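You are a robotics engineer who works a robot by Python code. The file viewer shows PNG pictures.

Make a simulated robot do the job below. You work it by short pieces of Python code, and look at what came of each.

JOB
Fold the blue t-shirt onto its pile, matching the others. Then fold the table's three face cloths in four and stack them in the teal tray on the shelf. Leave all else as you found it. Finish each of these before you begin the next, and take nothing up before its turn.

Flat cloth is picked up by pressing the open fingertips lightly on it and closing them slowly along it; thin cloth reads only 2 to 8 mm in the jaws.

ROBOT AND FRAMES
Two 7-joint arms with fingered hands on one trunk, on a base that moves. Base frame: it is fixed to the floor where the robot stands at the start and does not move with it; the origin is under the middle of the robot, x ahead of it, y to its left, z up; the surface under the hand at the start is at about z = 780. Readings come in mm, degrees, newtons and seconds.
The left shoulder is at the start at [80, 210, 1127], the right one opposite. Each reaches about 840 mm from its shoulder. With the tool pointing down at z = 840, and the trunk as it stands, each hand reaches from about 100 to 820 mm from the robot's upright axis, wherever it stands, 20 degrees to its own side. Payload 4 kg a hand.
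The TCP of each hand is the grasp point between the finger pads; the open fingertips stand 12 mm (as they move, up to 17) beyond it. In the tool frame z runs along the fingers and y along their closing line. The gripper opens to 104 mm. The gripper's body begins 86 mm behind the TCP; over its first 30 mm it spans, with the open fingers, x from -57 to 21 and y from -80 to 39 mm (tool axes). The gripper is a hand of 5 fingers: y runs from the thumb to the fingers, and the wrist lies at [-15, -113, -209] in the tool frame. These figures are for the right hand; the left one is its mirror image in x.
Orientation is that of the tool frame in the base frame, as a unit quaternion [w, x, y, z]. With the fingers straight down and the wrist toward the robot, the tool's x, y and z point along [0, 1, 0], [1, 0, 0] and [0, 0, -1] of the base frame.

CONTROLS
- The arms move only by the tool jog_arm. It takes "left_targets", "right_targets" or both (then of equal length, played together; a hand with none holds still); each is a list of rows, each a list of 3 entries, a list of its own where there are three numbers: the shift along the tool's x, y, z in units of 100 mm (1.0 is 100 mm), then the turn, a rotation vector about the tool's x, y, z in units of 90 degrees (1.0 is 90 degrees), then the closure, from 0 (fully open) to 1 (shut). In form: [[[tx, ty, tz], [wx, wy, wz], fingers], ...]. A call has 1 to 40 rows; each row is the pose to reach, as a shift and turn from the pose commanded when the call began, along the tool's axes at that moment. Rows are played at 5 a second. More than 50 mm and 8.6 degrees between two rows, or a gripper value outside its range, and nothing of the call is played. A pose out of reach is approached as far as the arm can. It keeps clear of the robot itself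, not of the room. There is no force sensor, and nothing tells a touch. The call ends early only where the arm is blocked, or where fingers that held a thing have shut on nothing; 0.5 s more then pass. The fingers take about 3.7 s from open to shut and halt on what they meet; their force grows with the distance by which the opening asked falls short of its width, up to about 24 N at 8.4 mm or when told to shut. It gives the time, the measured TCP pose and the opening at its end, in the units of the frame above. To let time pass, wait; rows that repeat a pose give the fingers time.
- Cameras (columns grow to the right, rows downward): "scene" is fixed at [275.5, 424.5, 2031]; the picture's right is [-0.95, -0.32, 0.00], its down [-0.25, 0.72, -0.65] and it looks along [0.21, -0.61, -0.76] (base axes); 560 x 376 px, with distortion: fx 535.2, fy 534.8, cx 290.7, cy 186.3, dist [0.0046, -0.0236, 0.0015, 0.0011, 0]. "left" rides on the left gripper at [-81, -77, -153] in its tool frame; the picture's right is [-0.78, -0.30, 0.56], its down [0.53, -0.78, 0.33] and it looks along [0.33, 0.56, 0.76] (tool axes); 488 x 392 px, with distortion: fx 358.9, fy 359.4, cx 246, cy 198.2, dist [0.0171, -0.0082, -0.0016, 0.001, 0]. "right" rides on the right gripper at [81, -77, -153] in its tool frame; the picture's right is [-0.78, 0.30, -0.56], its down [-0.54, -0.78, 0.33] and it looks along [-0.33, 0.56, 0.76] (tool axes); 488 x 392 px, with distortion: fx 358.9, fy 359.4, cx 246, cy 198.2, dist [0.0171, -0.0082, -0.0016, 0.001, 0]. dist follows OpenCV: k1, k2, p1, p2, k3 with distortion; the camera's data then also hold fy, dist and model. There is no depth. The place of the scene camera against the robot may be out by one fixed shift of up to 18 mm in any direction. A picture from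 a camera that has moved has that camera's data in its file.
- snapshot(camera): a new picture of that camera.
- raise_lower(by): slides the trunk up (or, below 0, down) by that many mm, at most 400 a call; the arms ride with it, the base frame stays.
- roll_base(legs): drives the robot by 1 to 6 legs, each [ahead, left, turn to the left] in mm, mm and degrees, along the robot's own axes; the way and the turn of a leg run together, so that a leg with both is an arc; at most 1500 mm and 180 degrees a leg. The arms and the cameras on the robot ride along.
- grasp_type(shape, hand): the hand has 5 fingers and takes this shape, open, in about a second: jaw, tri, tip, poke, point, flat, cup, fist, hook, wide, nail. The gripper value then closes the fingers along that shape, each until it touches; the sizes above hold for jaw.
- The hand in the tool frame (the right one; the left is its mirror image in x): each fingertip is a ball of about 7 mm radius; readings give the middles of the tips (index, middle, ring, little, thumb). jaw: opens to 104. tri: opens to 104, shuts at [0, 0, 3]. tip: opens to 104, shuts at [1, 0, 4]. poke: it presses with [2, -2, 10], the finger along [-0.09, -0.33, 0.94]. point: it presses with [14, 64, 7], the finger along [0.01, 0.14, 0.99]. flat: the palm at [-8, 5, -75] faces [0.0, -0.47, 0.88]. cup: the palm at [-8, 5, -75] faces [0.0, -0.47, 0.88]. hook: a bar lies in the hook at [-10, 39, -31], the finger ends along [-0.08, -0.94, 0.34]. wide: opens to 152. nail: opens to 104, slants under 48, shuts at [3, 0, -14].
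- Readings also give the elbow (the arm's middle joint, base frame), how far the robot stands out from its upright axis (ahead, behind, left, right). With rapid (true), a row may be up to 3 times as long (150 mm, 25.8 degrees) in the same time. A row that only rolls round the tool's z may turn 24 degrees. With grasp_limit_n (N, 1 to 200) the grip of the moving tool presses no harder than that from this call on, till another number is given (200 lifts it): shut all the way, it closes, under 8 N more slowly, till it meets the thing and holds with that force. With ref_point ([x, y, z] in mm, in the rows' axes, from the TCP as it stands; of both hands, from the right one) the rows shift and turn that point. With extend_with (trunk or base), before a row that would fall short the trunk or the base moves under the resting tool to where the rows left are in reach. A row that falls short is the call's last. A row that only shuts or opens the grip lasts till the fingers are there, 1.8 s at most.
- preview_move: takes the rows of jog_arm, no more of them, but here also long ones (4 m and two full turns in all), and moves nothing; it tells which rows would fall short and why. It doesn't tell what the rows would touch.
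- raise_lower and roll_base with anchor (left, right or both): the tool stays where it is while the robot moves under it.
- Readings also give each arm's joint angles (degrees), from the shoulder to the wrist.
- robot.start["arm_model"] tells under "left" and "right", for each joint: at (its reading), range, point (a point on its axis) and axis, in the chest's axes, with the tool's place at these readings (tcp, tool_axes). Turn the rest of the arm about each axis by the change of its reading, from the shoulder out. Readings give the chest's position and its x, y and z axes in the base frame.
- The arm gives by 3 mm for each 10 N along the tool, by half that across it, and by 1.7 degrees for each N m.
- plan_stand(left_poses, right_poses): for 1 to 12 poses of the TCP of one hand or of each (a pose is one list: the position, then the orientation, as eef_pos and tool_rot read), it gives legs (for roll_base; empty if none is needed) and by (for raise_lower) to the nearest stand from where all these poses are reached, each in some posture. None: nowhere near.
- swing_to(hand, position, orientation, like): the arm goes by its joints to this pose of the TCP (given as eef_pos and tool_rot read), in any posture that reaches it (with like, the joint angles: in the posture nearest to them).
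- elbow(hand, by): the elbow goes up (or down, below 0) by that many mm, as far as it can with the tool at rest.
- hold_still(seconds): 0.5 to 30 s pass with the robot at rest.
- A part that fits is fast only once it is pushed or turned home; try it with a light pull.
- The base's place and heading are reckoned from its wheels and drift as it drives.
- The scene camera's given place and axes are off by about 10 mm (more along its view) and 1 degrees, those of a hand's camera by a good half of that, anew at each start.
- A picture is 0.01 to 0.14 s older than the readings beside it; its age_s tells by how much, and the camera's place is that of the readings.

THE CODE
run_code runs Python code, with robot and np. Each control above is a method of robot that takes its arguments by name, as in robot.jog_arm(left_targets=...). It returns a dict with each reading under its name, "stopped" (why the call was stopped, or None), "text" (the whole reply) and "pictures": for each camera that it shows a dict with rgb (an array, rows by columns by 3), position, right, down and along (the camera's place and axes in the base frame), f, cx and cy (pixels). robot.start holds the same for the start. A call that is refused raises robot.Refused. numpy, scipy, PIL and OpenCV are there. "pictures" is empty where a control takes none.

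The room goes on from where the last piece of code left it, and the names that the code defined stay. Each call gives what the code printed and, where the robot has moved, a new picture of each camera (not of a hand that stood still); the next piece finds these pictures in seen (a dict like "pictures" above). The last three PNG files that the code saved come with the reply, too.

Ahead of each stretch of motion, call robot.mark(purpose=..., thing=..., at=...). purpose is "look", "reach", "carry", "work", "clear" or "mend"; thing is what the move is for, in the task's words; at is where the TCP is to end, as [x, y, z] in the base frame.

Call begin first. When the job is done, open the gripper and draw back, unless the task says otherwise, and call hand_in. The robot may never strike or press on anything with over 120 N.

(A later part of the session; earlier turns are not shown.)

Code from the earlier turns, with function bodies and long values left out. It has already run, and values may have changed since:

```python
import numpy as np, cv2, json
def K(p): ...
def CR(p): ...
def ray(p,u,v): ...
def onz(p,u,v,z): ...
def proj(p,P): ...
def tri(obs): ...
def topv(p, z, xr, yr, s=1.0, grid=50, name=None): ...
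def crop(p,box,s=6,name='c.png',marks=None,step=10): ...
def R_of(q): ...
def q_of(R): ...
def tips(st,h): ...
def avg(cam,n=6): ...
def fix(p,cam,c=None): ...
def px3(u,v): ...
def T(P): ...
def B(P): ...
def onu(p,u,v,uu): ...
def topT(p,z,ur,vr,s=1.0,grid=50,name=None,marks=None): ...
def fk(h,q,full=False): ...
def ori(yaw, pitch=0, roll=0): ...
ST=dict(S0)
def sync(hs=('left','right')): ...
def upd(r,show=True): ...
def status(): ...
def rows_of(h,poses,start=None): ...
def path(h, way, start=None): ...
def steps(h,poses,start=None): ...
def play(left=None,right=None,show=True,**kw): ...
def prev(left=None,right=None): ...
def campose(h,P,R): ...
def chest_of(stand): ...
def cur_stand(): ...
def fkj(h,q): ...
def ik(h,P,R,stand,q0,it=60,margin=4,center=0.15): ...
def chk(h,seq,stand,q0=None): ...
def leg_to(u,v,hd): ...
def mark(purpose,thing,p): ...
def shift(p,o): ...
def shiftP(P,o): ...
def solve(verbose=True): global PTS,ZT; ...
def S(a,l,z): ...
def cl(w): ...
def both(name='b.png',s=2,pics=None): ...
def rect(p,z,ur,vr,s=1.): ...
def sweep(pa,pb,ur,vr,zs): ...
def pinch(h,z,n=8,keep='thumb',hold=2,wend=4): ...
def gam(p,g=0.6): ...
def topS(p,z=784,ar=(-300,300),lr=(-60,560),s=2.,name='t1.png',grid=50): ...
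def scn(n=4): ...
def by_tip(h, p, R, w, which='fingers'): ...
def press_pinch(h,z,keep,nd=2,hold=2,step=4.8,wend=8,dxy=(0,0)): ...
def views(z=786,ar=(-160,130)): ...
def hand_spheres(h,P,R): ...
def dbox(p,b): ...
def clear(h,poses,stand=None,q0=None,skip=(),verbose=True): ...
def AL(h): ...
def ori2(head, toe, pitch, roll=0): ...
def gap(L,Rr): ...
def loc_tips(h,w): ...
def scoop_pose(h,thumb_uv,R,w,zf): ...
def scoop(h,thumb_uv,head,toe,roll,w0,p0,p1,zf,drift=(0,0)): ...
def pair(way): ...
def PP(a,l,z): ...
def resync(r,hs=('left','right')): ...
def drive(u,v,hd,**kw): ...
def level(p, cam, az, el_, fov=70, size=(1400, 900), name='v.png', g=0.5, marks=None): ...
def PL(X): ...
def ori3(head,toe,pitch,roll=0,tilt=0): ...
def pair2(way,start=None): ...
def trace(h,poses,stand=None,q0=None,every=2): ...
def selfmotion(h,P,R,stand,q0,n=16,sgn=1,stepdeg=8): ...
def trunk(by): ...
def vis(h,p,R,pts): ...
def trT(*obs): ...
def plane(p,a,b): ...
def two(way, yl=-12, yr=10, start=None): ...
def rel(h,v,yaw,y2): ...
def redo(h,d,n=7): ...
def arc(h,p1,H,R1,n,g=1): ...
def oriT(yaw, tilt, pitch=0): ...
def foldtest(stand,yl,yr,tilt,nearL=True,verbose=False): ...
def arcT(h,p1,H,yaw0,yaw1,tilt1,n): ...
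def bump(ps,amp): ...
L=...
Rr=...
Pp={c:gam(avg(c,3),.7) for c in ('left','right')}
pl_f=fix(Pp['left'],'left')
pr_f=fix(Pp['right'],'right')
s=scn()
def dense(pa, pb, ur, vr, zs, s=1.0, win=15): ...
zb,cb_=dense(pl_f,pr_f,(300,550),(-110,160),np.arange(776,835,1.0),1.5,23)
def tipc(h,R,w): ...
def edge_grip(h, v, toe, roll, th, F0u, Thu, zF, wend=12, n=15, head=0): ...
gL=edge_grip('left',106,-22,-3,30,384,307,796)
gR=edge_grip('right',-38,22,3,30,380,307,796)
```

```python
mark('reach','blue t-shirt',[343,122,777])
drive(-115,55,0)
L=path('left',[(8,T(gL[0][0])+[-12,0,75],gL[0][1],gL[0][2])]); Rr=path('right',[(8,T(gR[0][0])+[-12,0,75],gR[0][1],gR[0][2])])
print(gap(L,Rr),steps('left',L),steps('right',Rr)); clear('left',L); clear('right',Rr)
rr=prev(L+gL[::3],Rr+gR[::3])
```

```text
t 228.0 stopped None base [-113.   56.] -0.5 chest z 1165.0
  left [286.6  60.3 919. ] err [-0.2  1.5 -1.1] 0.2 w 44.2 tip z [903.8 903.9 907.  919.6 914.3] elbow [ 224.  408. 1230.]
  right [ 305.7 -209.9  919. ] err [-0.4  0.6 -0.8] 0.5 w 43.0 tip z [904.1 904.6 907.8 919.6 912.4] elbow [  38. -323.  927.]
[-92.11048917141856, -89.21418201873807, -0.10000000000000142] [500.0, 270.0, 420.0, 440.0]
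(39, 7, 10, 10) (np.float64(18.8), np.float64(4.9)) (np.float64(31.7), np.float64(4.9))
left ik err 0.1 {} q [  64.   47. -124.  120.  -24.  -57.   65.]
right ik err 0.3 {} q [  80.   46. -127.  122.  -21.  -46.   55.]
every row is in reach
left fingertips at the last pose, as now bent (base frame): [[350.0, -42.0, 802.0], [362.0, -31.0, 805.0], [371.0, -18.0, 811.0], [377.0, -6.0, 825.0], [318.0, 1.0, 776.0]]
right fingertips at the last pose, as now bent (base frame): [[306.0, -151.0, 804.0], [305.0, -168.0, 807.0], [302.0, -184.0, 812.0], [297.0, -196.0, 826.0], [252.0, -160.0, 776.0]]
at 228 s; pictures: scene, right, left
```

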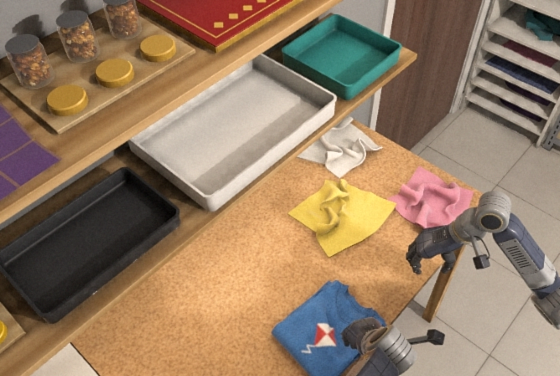

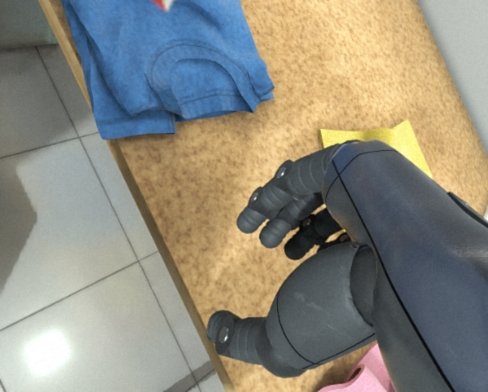

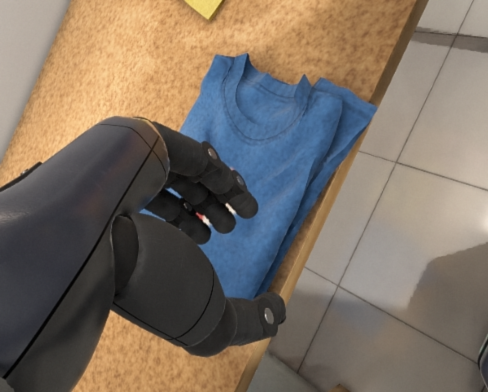

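```python
play(L,Rr)
Pp={c:gam(avg(c,3),.7) for c in ('left','right')}; both('b1.png',2,Pp)
pl_g=fix(Pp['left'],'left'); pr_g=fix(Pp['right'],'right')
topT(pl_g,780,(280,450),(-120,180),4,grid=10,name='t1.png'); topT(pr_g,780,(280,450),(-120,180),4,grid=10,name='t2.png')
print(T(pl_g['position']),T(pr_g['position']))
```

```text
t 231.4 stopped None base [-113.   56.] -0.5 chest z 1165.0
  left [330.7 124.6 851.4] err [-0.6  2.9 -1. ] 0.3 w 79.6 tip z [861.8 865.4 869.8 884.9 818.5] elbow [ 178.  467. 1094.]
  right [329.5 -51.8 853.7] err [0.2 0.9 0.1] 0.5 w 77.8 tip z [863.1 866.5 872.4 887.8 821.4] elbow [-149.  -82.  896.]
[159.10099199  87.5980094  935.75762181] [161.00725387 -11.74155738 940.09155345]
at 231 s; pictures: scene, right, left, b1.png, t1.png, t2.png
```

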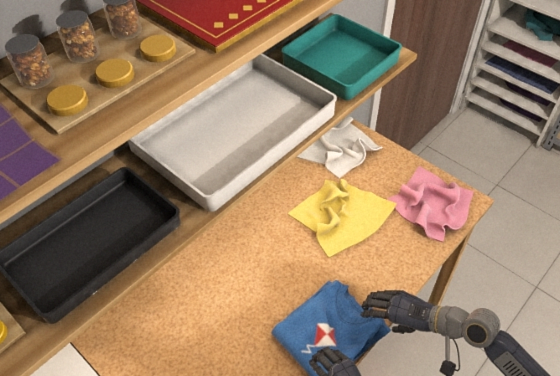

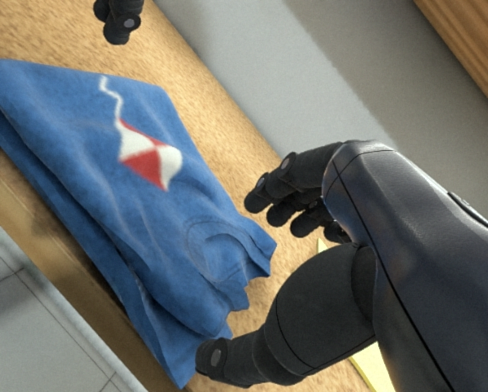

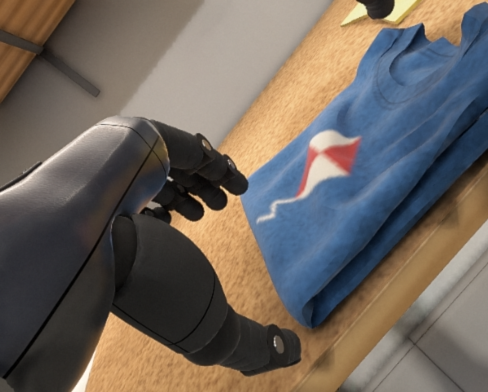

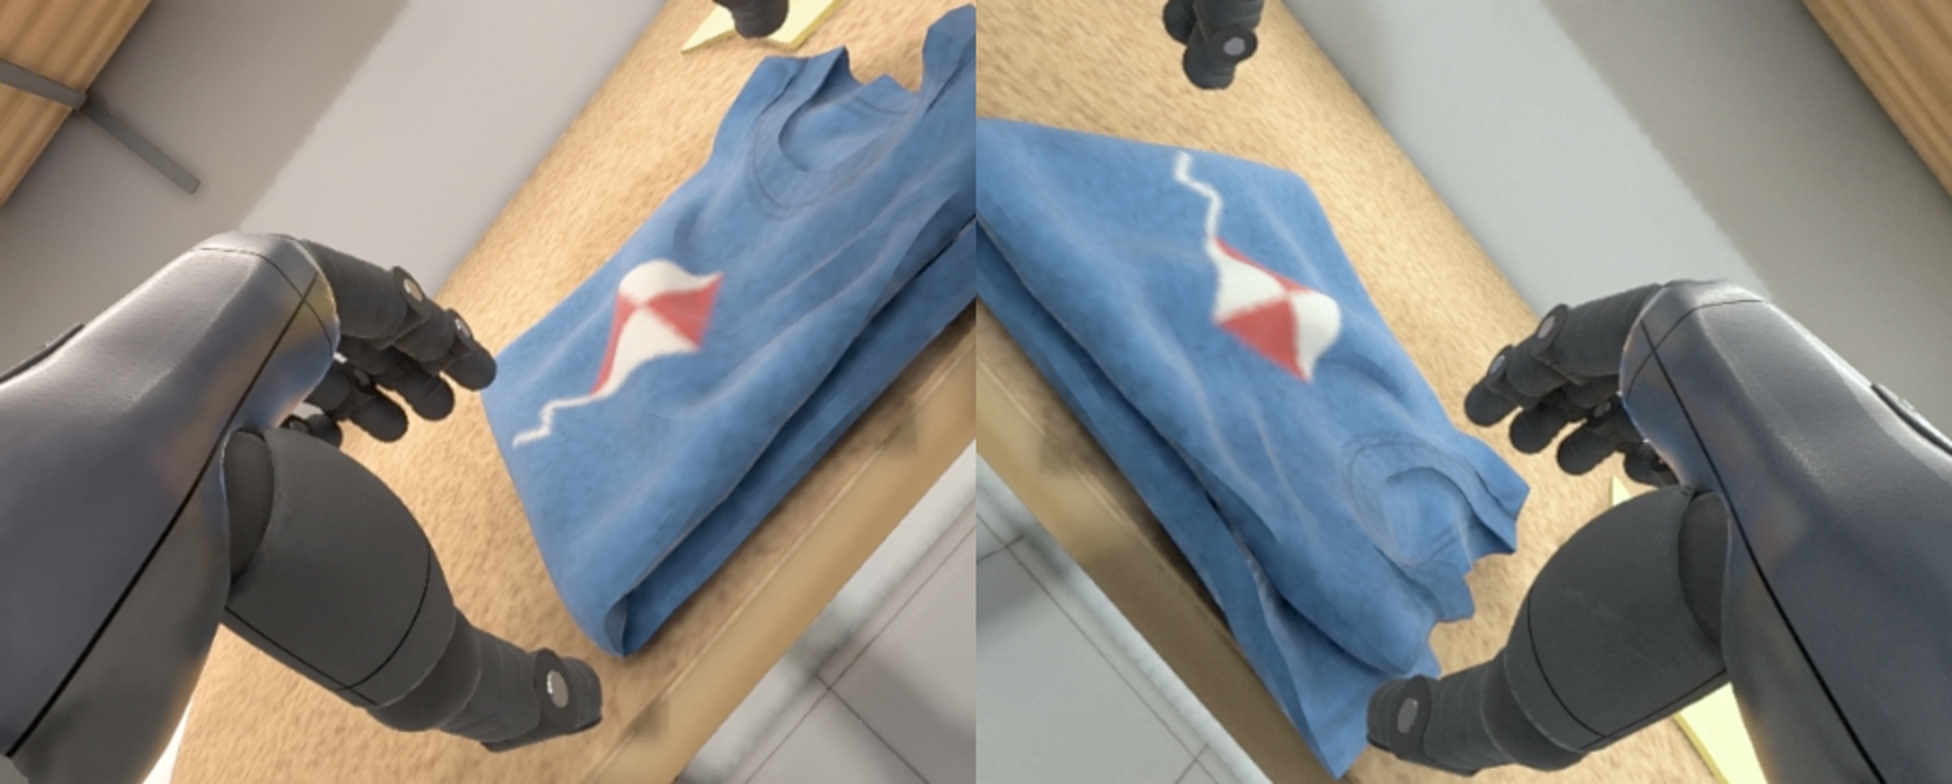

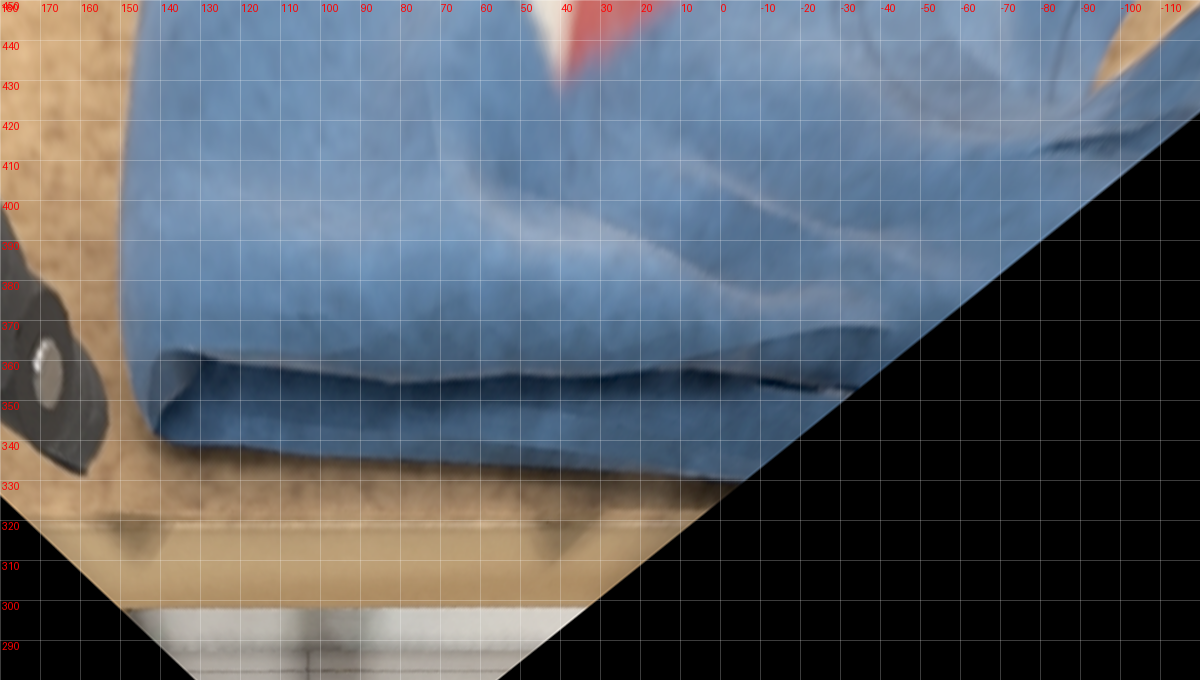

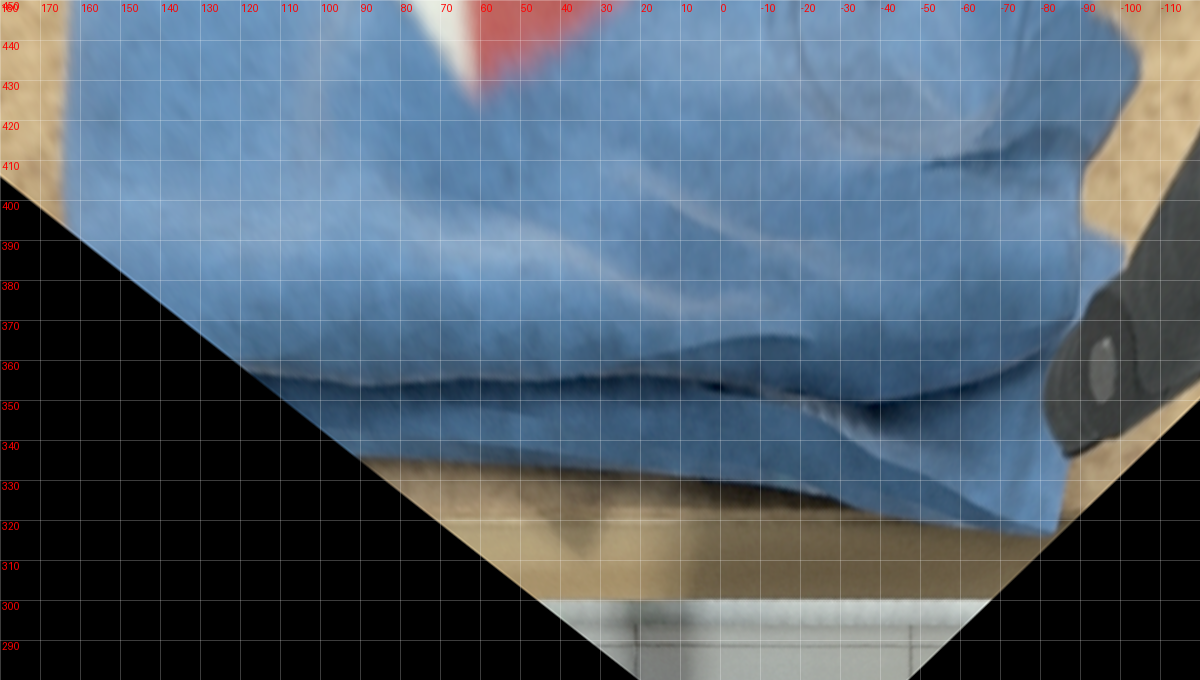

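```python
gL=edge_grip('left',104,-22,-3,30,391,308,793.5,n=18); gR=edge_grip('right',-39,22,3,30,385,308,793.5,n=18)
def endrise(g):
    add={15:(-1,2),16:(-2,5),17:(-3,8),18:(-3,9)}
    return [(P+B([add.get(i,(0,0))[0],0,add.get(i,(0,0))[1]]),R,c) for i,(P,R,c) in enumerate(g)]
gL=endrise(gL); gR=endrise(gR)
dL=path('left',[(3,T(gL[0][0])+[-2,0,22],gL[0][1],gL[0][2]),(3,T(gL[0][0]),gL[0][1],gL[0][2])])
dR=path('right',[(3,T(gR[0][0])+[-2,0,22],gR[0][1],gR[0][2]),(3,T(gR[0][0]),gR[0][1],gR[0][2])])
print(gap(gL,gR))
play(dL+gL[1:10],dR+gR[1:10])
Pp={c:gam(avg(c,2),.7) for c in ('left','right')}; both('b1.png',2,Pp)
print(T(tips(ST,'left')).round(),T(tips(ST,'right')).round())
```

```text
left w 89 TCP [347. 121. 773.] F [391. 104. 795.] Th [308. 140. 746.]
left w 44 TCP [330. 113. 784.] F [356. 104. 795.] Th [308. 124. 767.]
left w 0 TCP [317. 107. 792.] F [330. 104. 795.] Th [308. 111. 783.]
right w 81 TCP [344. -55. 775.] F [385. -39. 795.] Th [308. -72. 749.]
right w 41 TCP [328. -47. 785.] F [353. -39. 795.] Th [308. -57. 769.]
right w 0 TCP [317. -42. 792.] F [330. -39. 795.] Th [308. -46. 783.]
(13, 15, 10, 10)
t 234.9 stopped None base [-113.   56.] -0.5 chest z 1165.4
  left [329.4 115.7 783.5] err [-0.3  2.8 -0.3] 0.2 w 47.9 tip z [788.5 789.7 793.6 808.1 759.9] elbow [ 173.  449. 1046.]
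  right [328.9 -45.8 785.2] err [0.7 1.3 0.5] 0.6 w 39.3 tip z [787.3 789.4 794.5 807.9 765.9] elbow [-163.  -88.  901.]
[[355.  98. 795.]
 [360. 114. 797.]
 [363. 132. 801.]
 [362. 143. 815.]
 [308. 127. 767.]] [[350. -29. 794.]
 [355. -46. 796.]
 [358. -62. 801.]
 [359. -77. 815.]
 [313. -53. 773.]]
at 235 s; pictures: scene, right, left, b1.png
```

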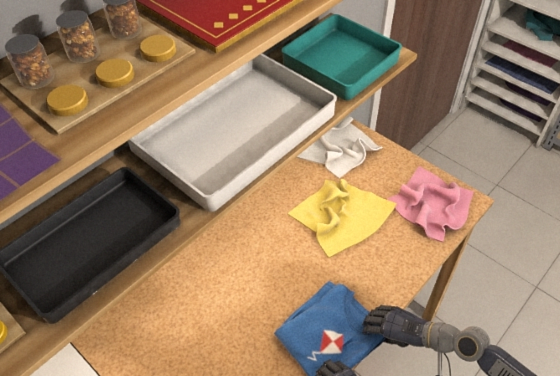

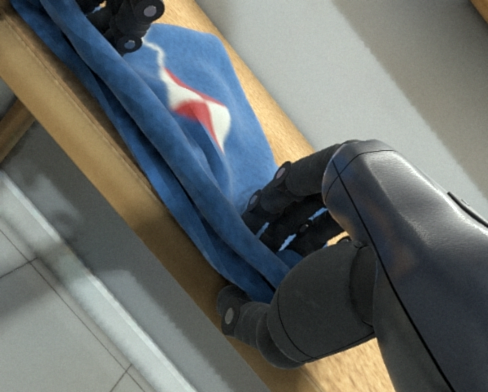

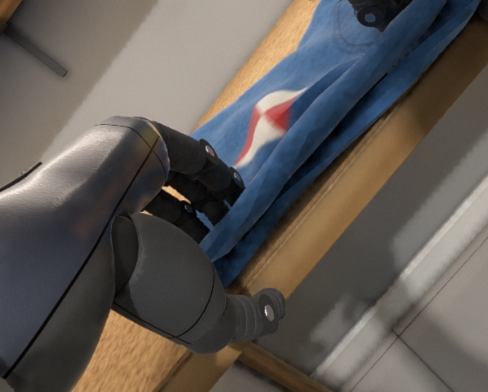

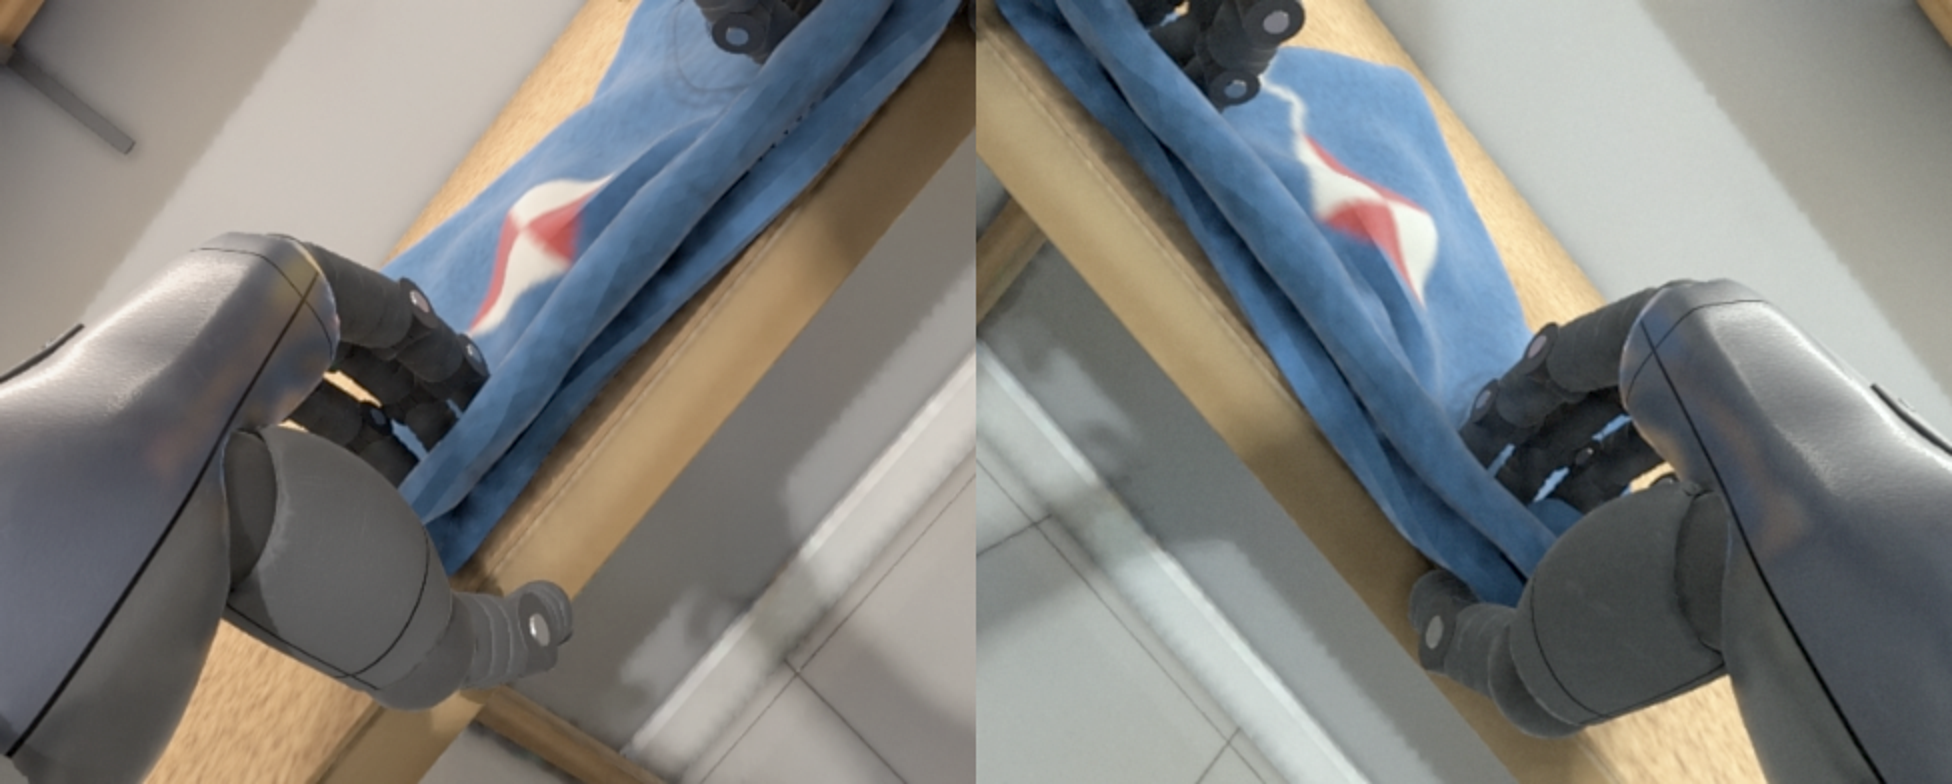

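```python
s=scn(); topT(gam(s,.8),800,(280,580),(-150,200),3.5,name='t.png')
pl_h=fix(Pp['left'],'left'); pr_h=fix(Pp['right'],'right')
qL=level(Pp['left'],'left',-8,-22,fov=70,name='v1.png',g=.9,marks=[[320,v,780] for v in range(-80,160,20)]+[[335,v,780] for v in range(-80,160,20)])
qR=level(Pp['right'],'right',8,-22,fov=70,name='v2.png',g=.9,marks=[[320,v,780] for v in range(-80,160,20)]+[[335,v,780] for v in range(-80,160,20)])
```

```text
at 238 s; pictures: t.png, v1.png, v2.png
```

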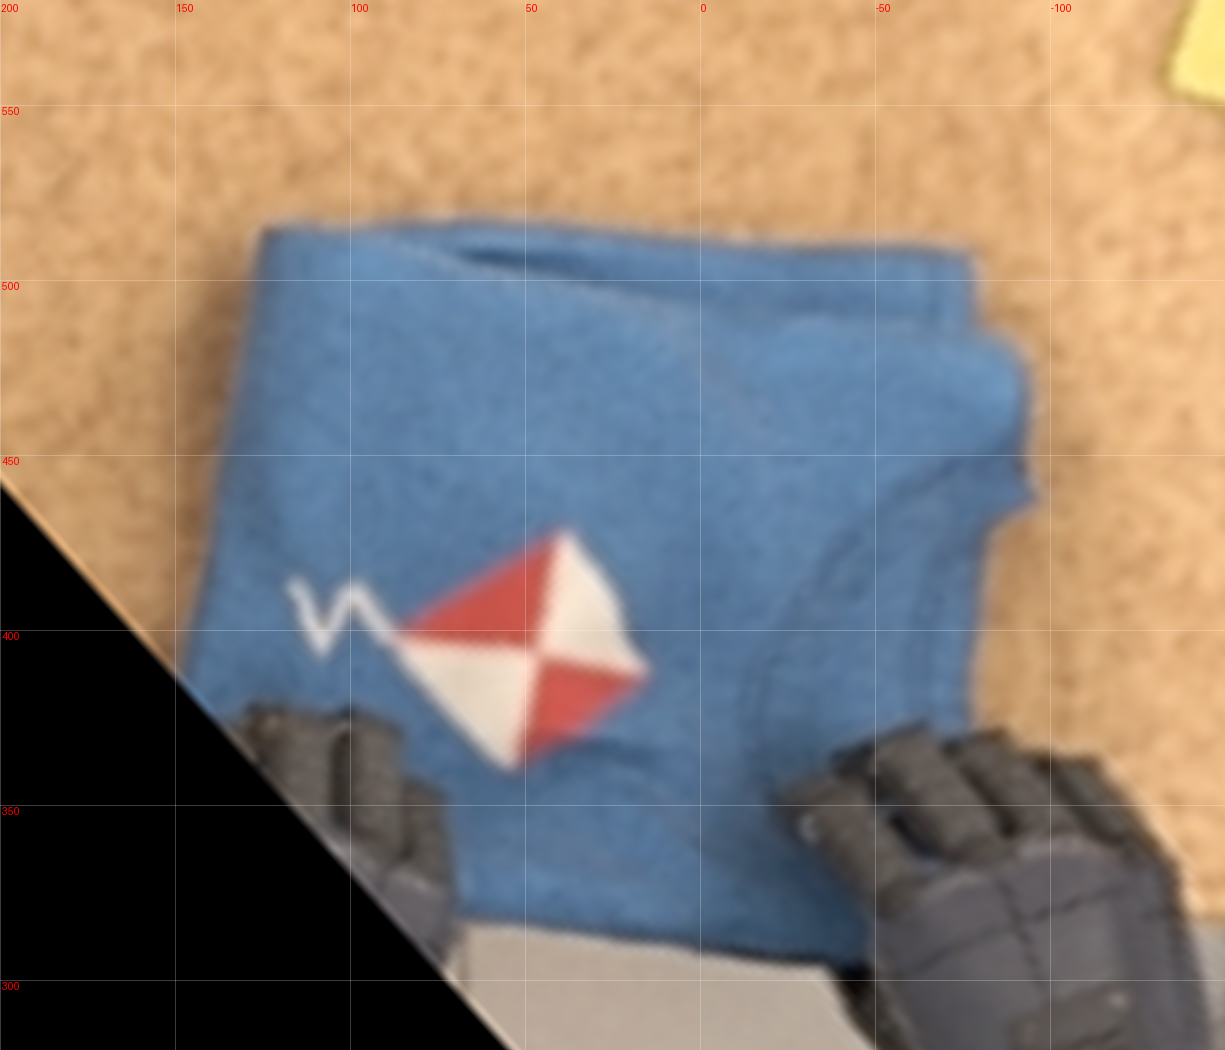

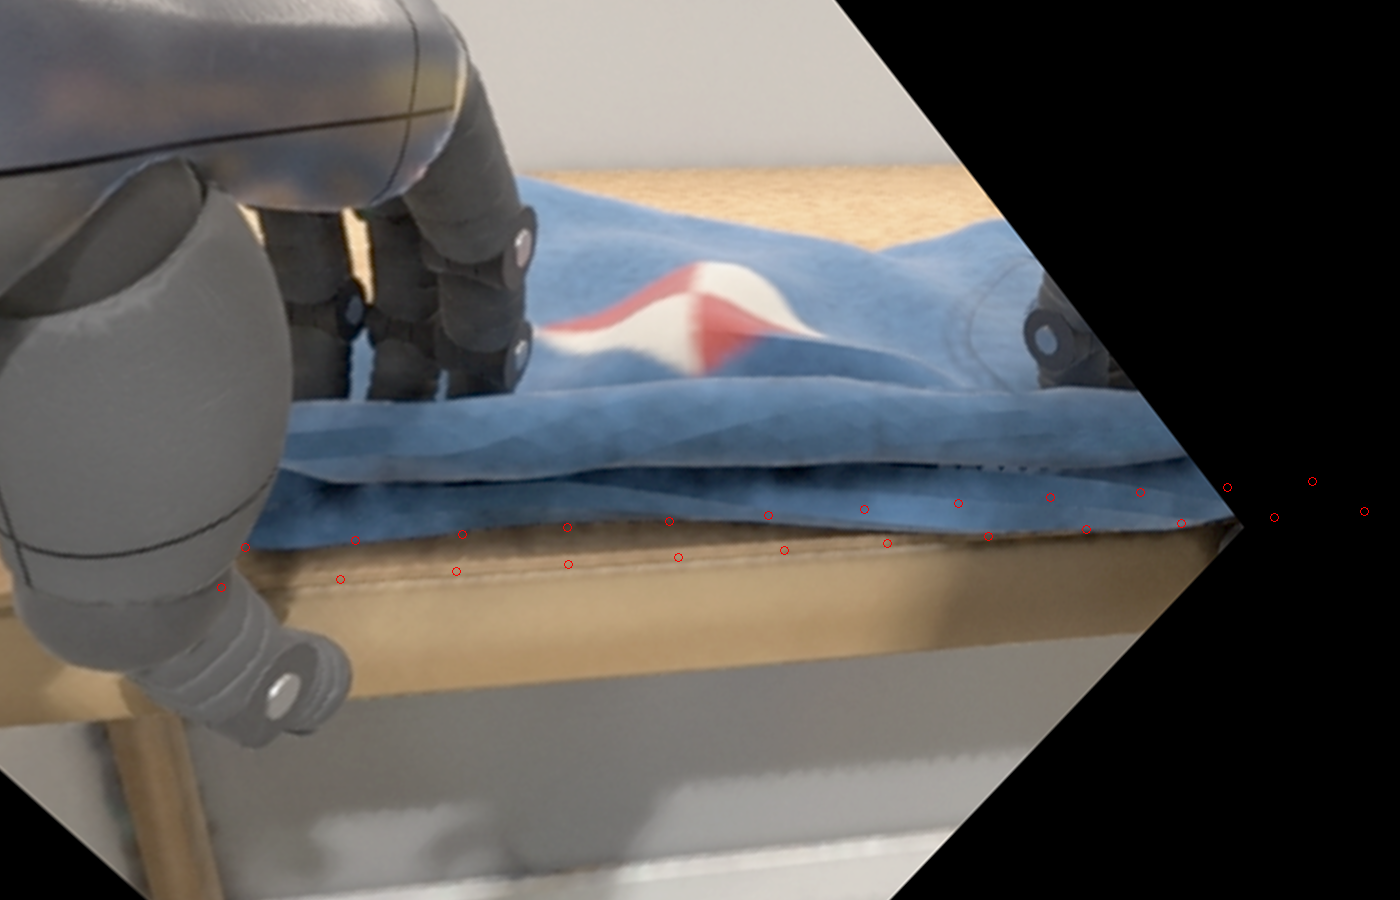

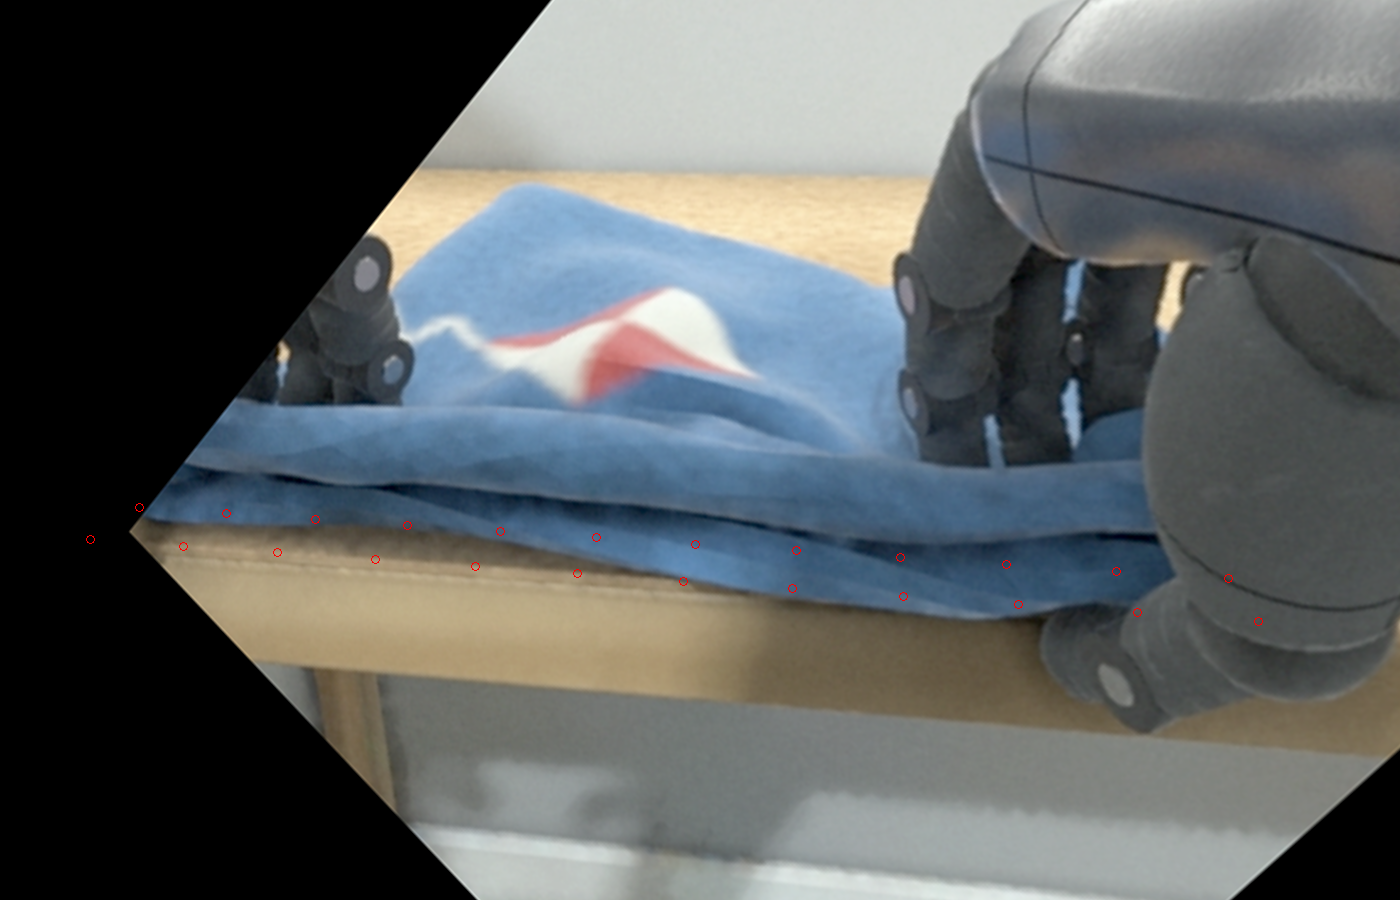

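```python
mark('mend','blue t-shirt',[330,113,782])
back=lambda g:[g[i] for i in (8,7,6,5,4,3,2)]
play(back(gL),back(gR))
s=scn(2); topT(gam(s,.8),800,(280,580),(-150,200),3,name='t0.png')
gL=endrise(edge_grip('left',104,-22,-3,30,391,306,790.3,n=18)); gR=endrise(edge_grip('right',-39,22,3,30,385,305,790.3,n=18))
play([gL[2]]*2+gL[3:10],[gR[2]]*2+gR[3:10])
Pp={c:gam(avg(c,2),.7) for c in ('left','right')}; both('b1.png',2,Pp)
s=scn(2); topT(gam(s,.8),800,(280,580),(-150,200),3,name='t.png')
print(T(tips(ST,'left')).round(),T(tips(ST,'right')).round())
```

```text
t 240.3 stopped None base [-113.   56.] -0.5 chest z 1165.2
  left [344.2 121.7 775.2] err [ 0.8  2.4 -0.3] 0.4 w 78.8 tip z [786.8 789.5 794.4 810.8 742.2] elbow [ 174.  450. 1050.]
  right [341.2 -51.9 778. ] err [0.5 1.2 0.9] 0.6 w 71.0 tip z [787.9 789.9 795.3 810.8 746.2] elbow [-150.  -96.  894.]
left w 91 TCP [346. 122. 769.] F [391. 104. 792.] Th [306. 141. 741.]
left w 46 TCP [328. 113. 780.] F [355. 104. 792.] Th [306. 124. 763.]
left w 0 TCP [315. 107. 788.] F [328. 104. 792.] Th [306. 111. 780.]
right w 85 TCP [343. -55. 771.] F [385. -39. 792.] Th [305. -74. 744.]
right w 43 TCP [326. -47. 781.] F [351. -39. 792.] Th [305. -58. 765.]
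right w 0 TCP [314. -42. 788.] F [327. -39. 792.] Th [305. -46. 780.]
t 242.6 stopped None base [-113.   56.] -0.5 chest z 1165.2
  left [329.3 115.5 779.4] err [ 1.1  2.4 -0.9] 0.3 w 57.3 tip z [786.5 789.9 792.  806.7 755.7] elbow [ 172.  448. 1043.]
  right [326.8 -46.3 781.5] err [0.8 1.2 0.5] 0.6 w 47.9 tip z [786.5 787.9 791.8 812.2 757.2] elbow [-165.  -90.  902.]
[[359.  95. 793.]
 [367. 110. 797.]
 [365. 129. 799.]
 [365. 142. 814.]
 [307. 127. 763.]] [[353. -28. 794.]
 [356. -45. 795.]
 [359. -61. 799.]
 [370. -71. 819.]
 [304. -57. 764.]]
at 243 s; pictures: scene, right, left, t0.png, b1.png, t.png
```

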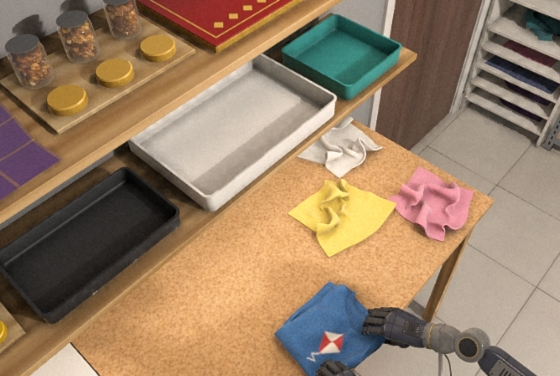

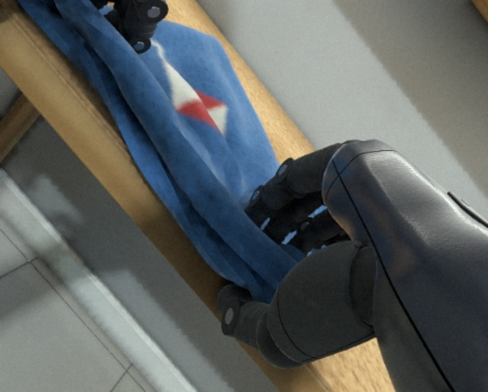

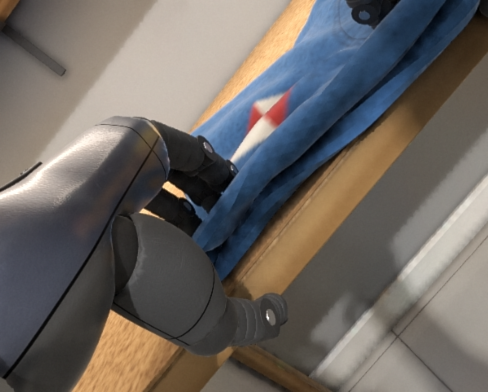

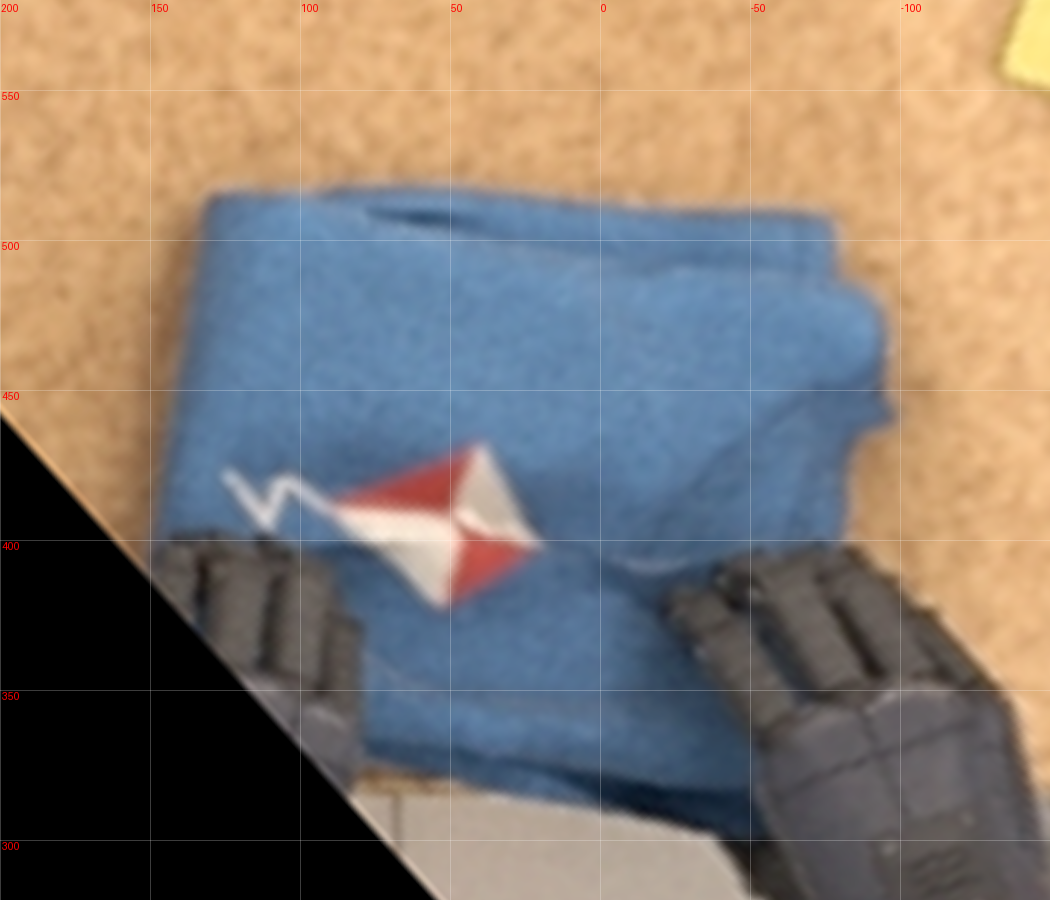

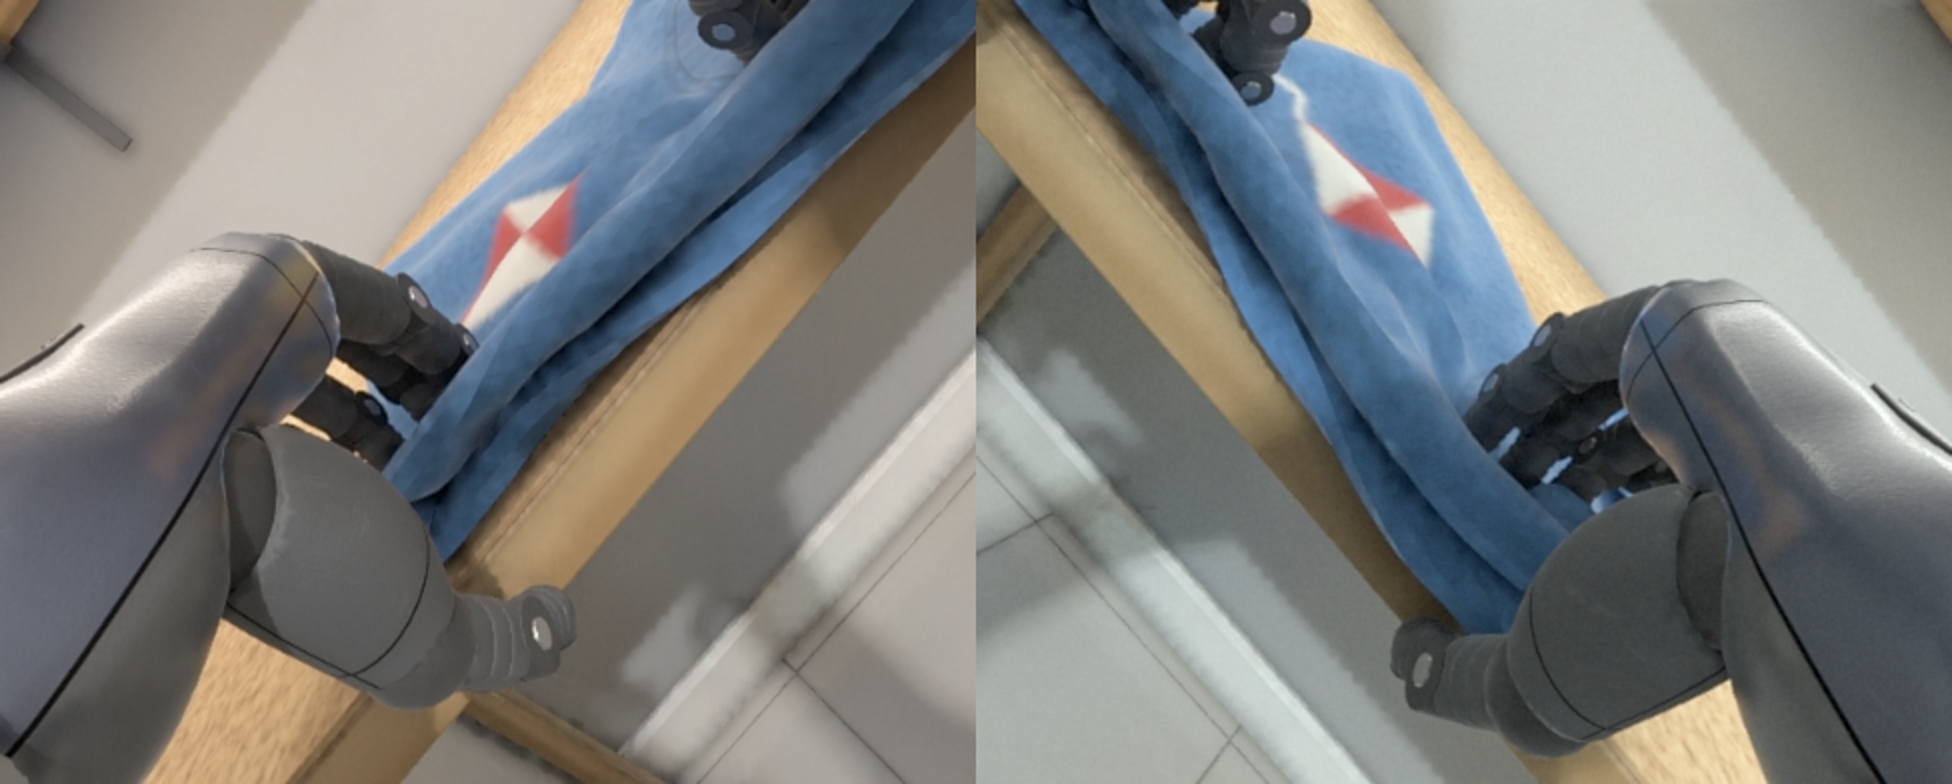

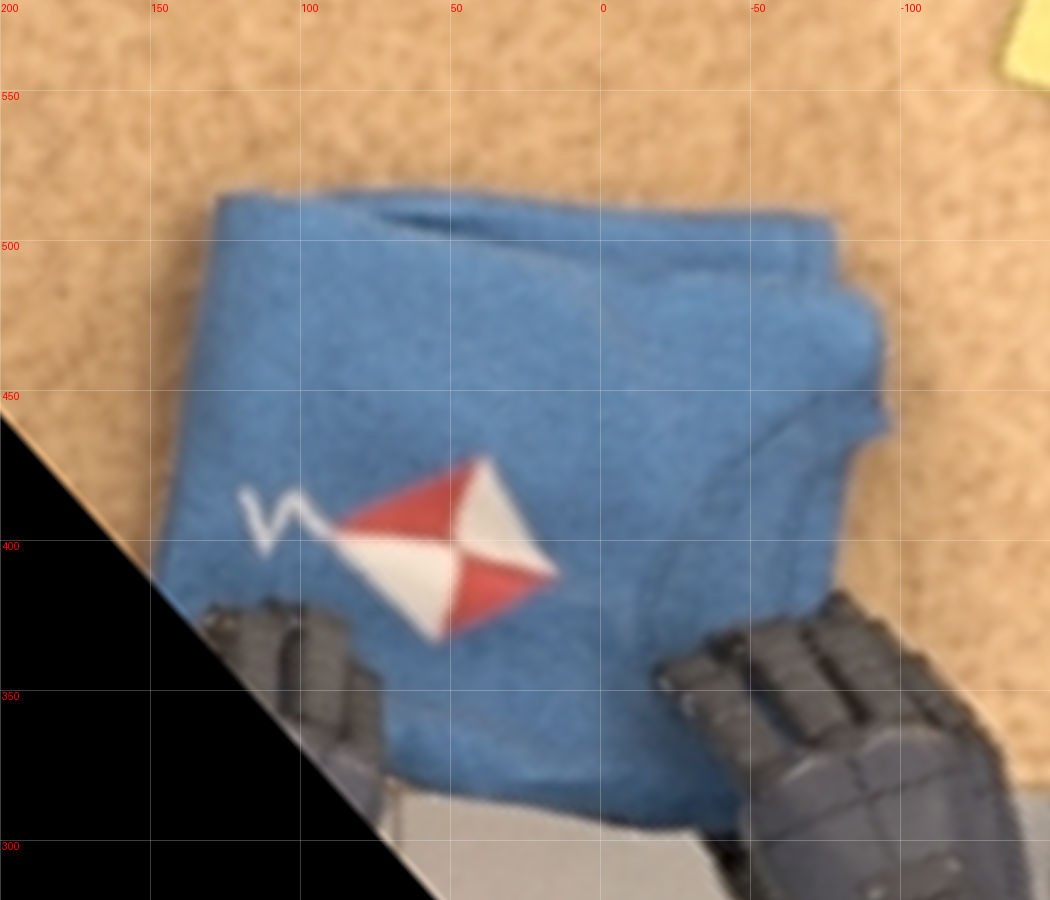

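```python
from scipy.optimize import least_squares
def pose_FT(h,F,Th,toe,roll,head=0):
    # F: (u,v,z of lowest finger centre); Th: (u,z) of the thumb's centre
    def res(x):
        R=ori2(head,toe,x[0],roll); f,t,zm=tipc(h,R,x[1]); return [(f[0]-t[0])-(F[0]-Th[0]),(zm-t[2])-(F[2]-Th[1])]
    th,w=least_squares(res,[15,40]).x; R=ori2(head,toe,th,roll); f,t,zm=tipc(h,R,w)
    return np.array([F[0]-f[0],F[1]-f[1],F[2]-zm]),R,w,th
def under(h,v,toe,roll,F0,F1,F2):
    out=[]
    seq=[((F0+(F1-F0)*k/3,v,793),(307,762)) for k in (1,2,3)]+[((F1,v,792.5),(310,z)) for z in (768,774,780,785,787)]
    n=9
    seq+=[((F1+(F2-F1)*k/n,v,792.5-1.0*k/n),(310+(F2-24-310)*k/n,786.5)) for k in range(1,n+1)]
    for F,Th in seq:
        P,R,w,th=pose_FT(h,F,Th,toe,roll); out.append((B(P),R,cl(w)))
    print(h,[(round(104.5*(1-g))) for _,_,g in out],round(th))
    P,R,g=out[-1]
    return out+[(P+[0,0,1],R,cl(6)),(P+[0,0,2],R,1.0),(P+[0,0,2],R,1.0),(P+[0,0,2],R,1.0)]
uL=under('left',104,-22,-3,357,375,371); uR=under('right',-39,22,3,353,369,362)
print(steps('left',uL),steps('right',uR),gap(uL,uR)); rr=prev(uL,uR)
if 'every row' in rr['text']:
    mark('reach','blue t-shirt',T(uL[-1][0]))
    play(uL[:10],uR[:10])
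    Pp={c:gam(avg(c,2),.7) for c in ('left','right')}; both('b1.png',2,Pp)
    print(T(tips(ST,'left')).round(),T(tips(ST,'right')).round())
```

```text
left [55, 60, 66, 60, 58, 56, 56, 55, 51, 46, 41, 36, 31, 26, 21, 16, 12] 14
right [50, 55, 60, 54, 52, 50, 49, 49, 45, 41, 36, 32, 28, 24, 20, 16, 12] 14
(np.float64(5.0), np.float64(5.2)) (np.float64(4.7), np.float64(5.7)) (13, 16, 10, 10)
every row is in reach
left fingertips at the last pose, as now bent (base frame): [[389.0, -61.0, 796.0], [401.0, -49.0, 797.0], [413.0, -37.0, 802.0], [423.0, -26.0, 815.0], [352.0, -15.0, 783.0]]
right fingertips at the last pose, as now bent (base frame): [[336.0, -165.0, 798.0], [331.0, -182.0, 797.0], [326.0, -198.0, 800.0], [344.0, -214.0, 819.0], [286.0, -171.0, 787.0]]
t 248.2 stopped None base [-113.   56.] -0.5 chest z 1164.9
  left [346.2 114.6 794.5] err [0.9 1.6 1.6] 0.5 w 42.6 tip z [788.3 788.  790.5 802.1 782.5] elbow [ 207.  443. 1137.]
  right [341.2 -46.9 794.2] err [0.3 0.2 1.3] 0.8 w 41.4 tip z [786.7 788.1 789.6 802.8 779.7] elbow [ -56. -156.  865.]
[[370.  99. 795.]
 [378. 114. 795.]
 [382. 130. 797.]
 [387. 144. 809.]
 [325. 124. 790.]] [[365. -32. 794.]
 [370. -47. 795.]
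 [378. -61. 797.]
 [383. -76. 810.]
 [316. -57. 787.]]
at 248 s; pictures: scene, right, left, b1.png
```

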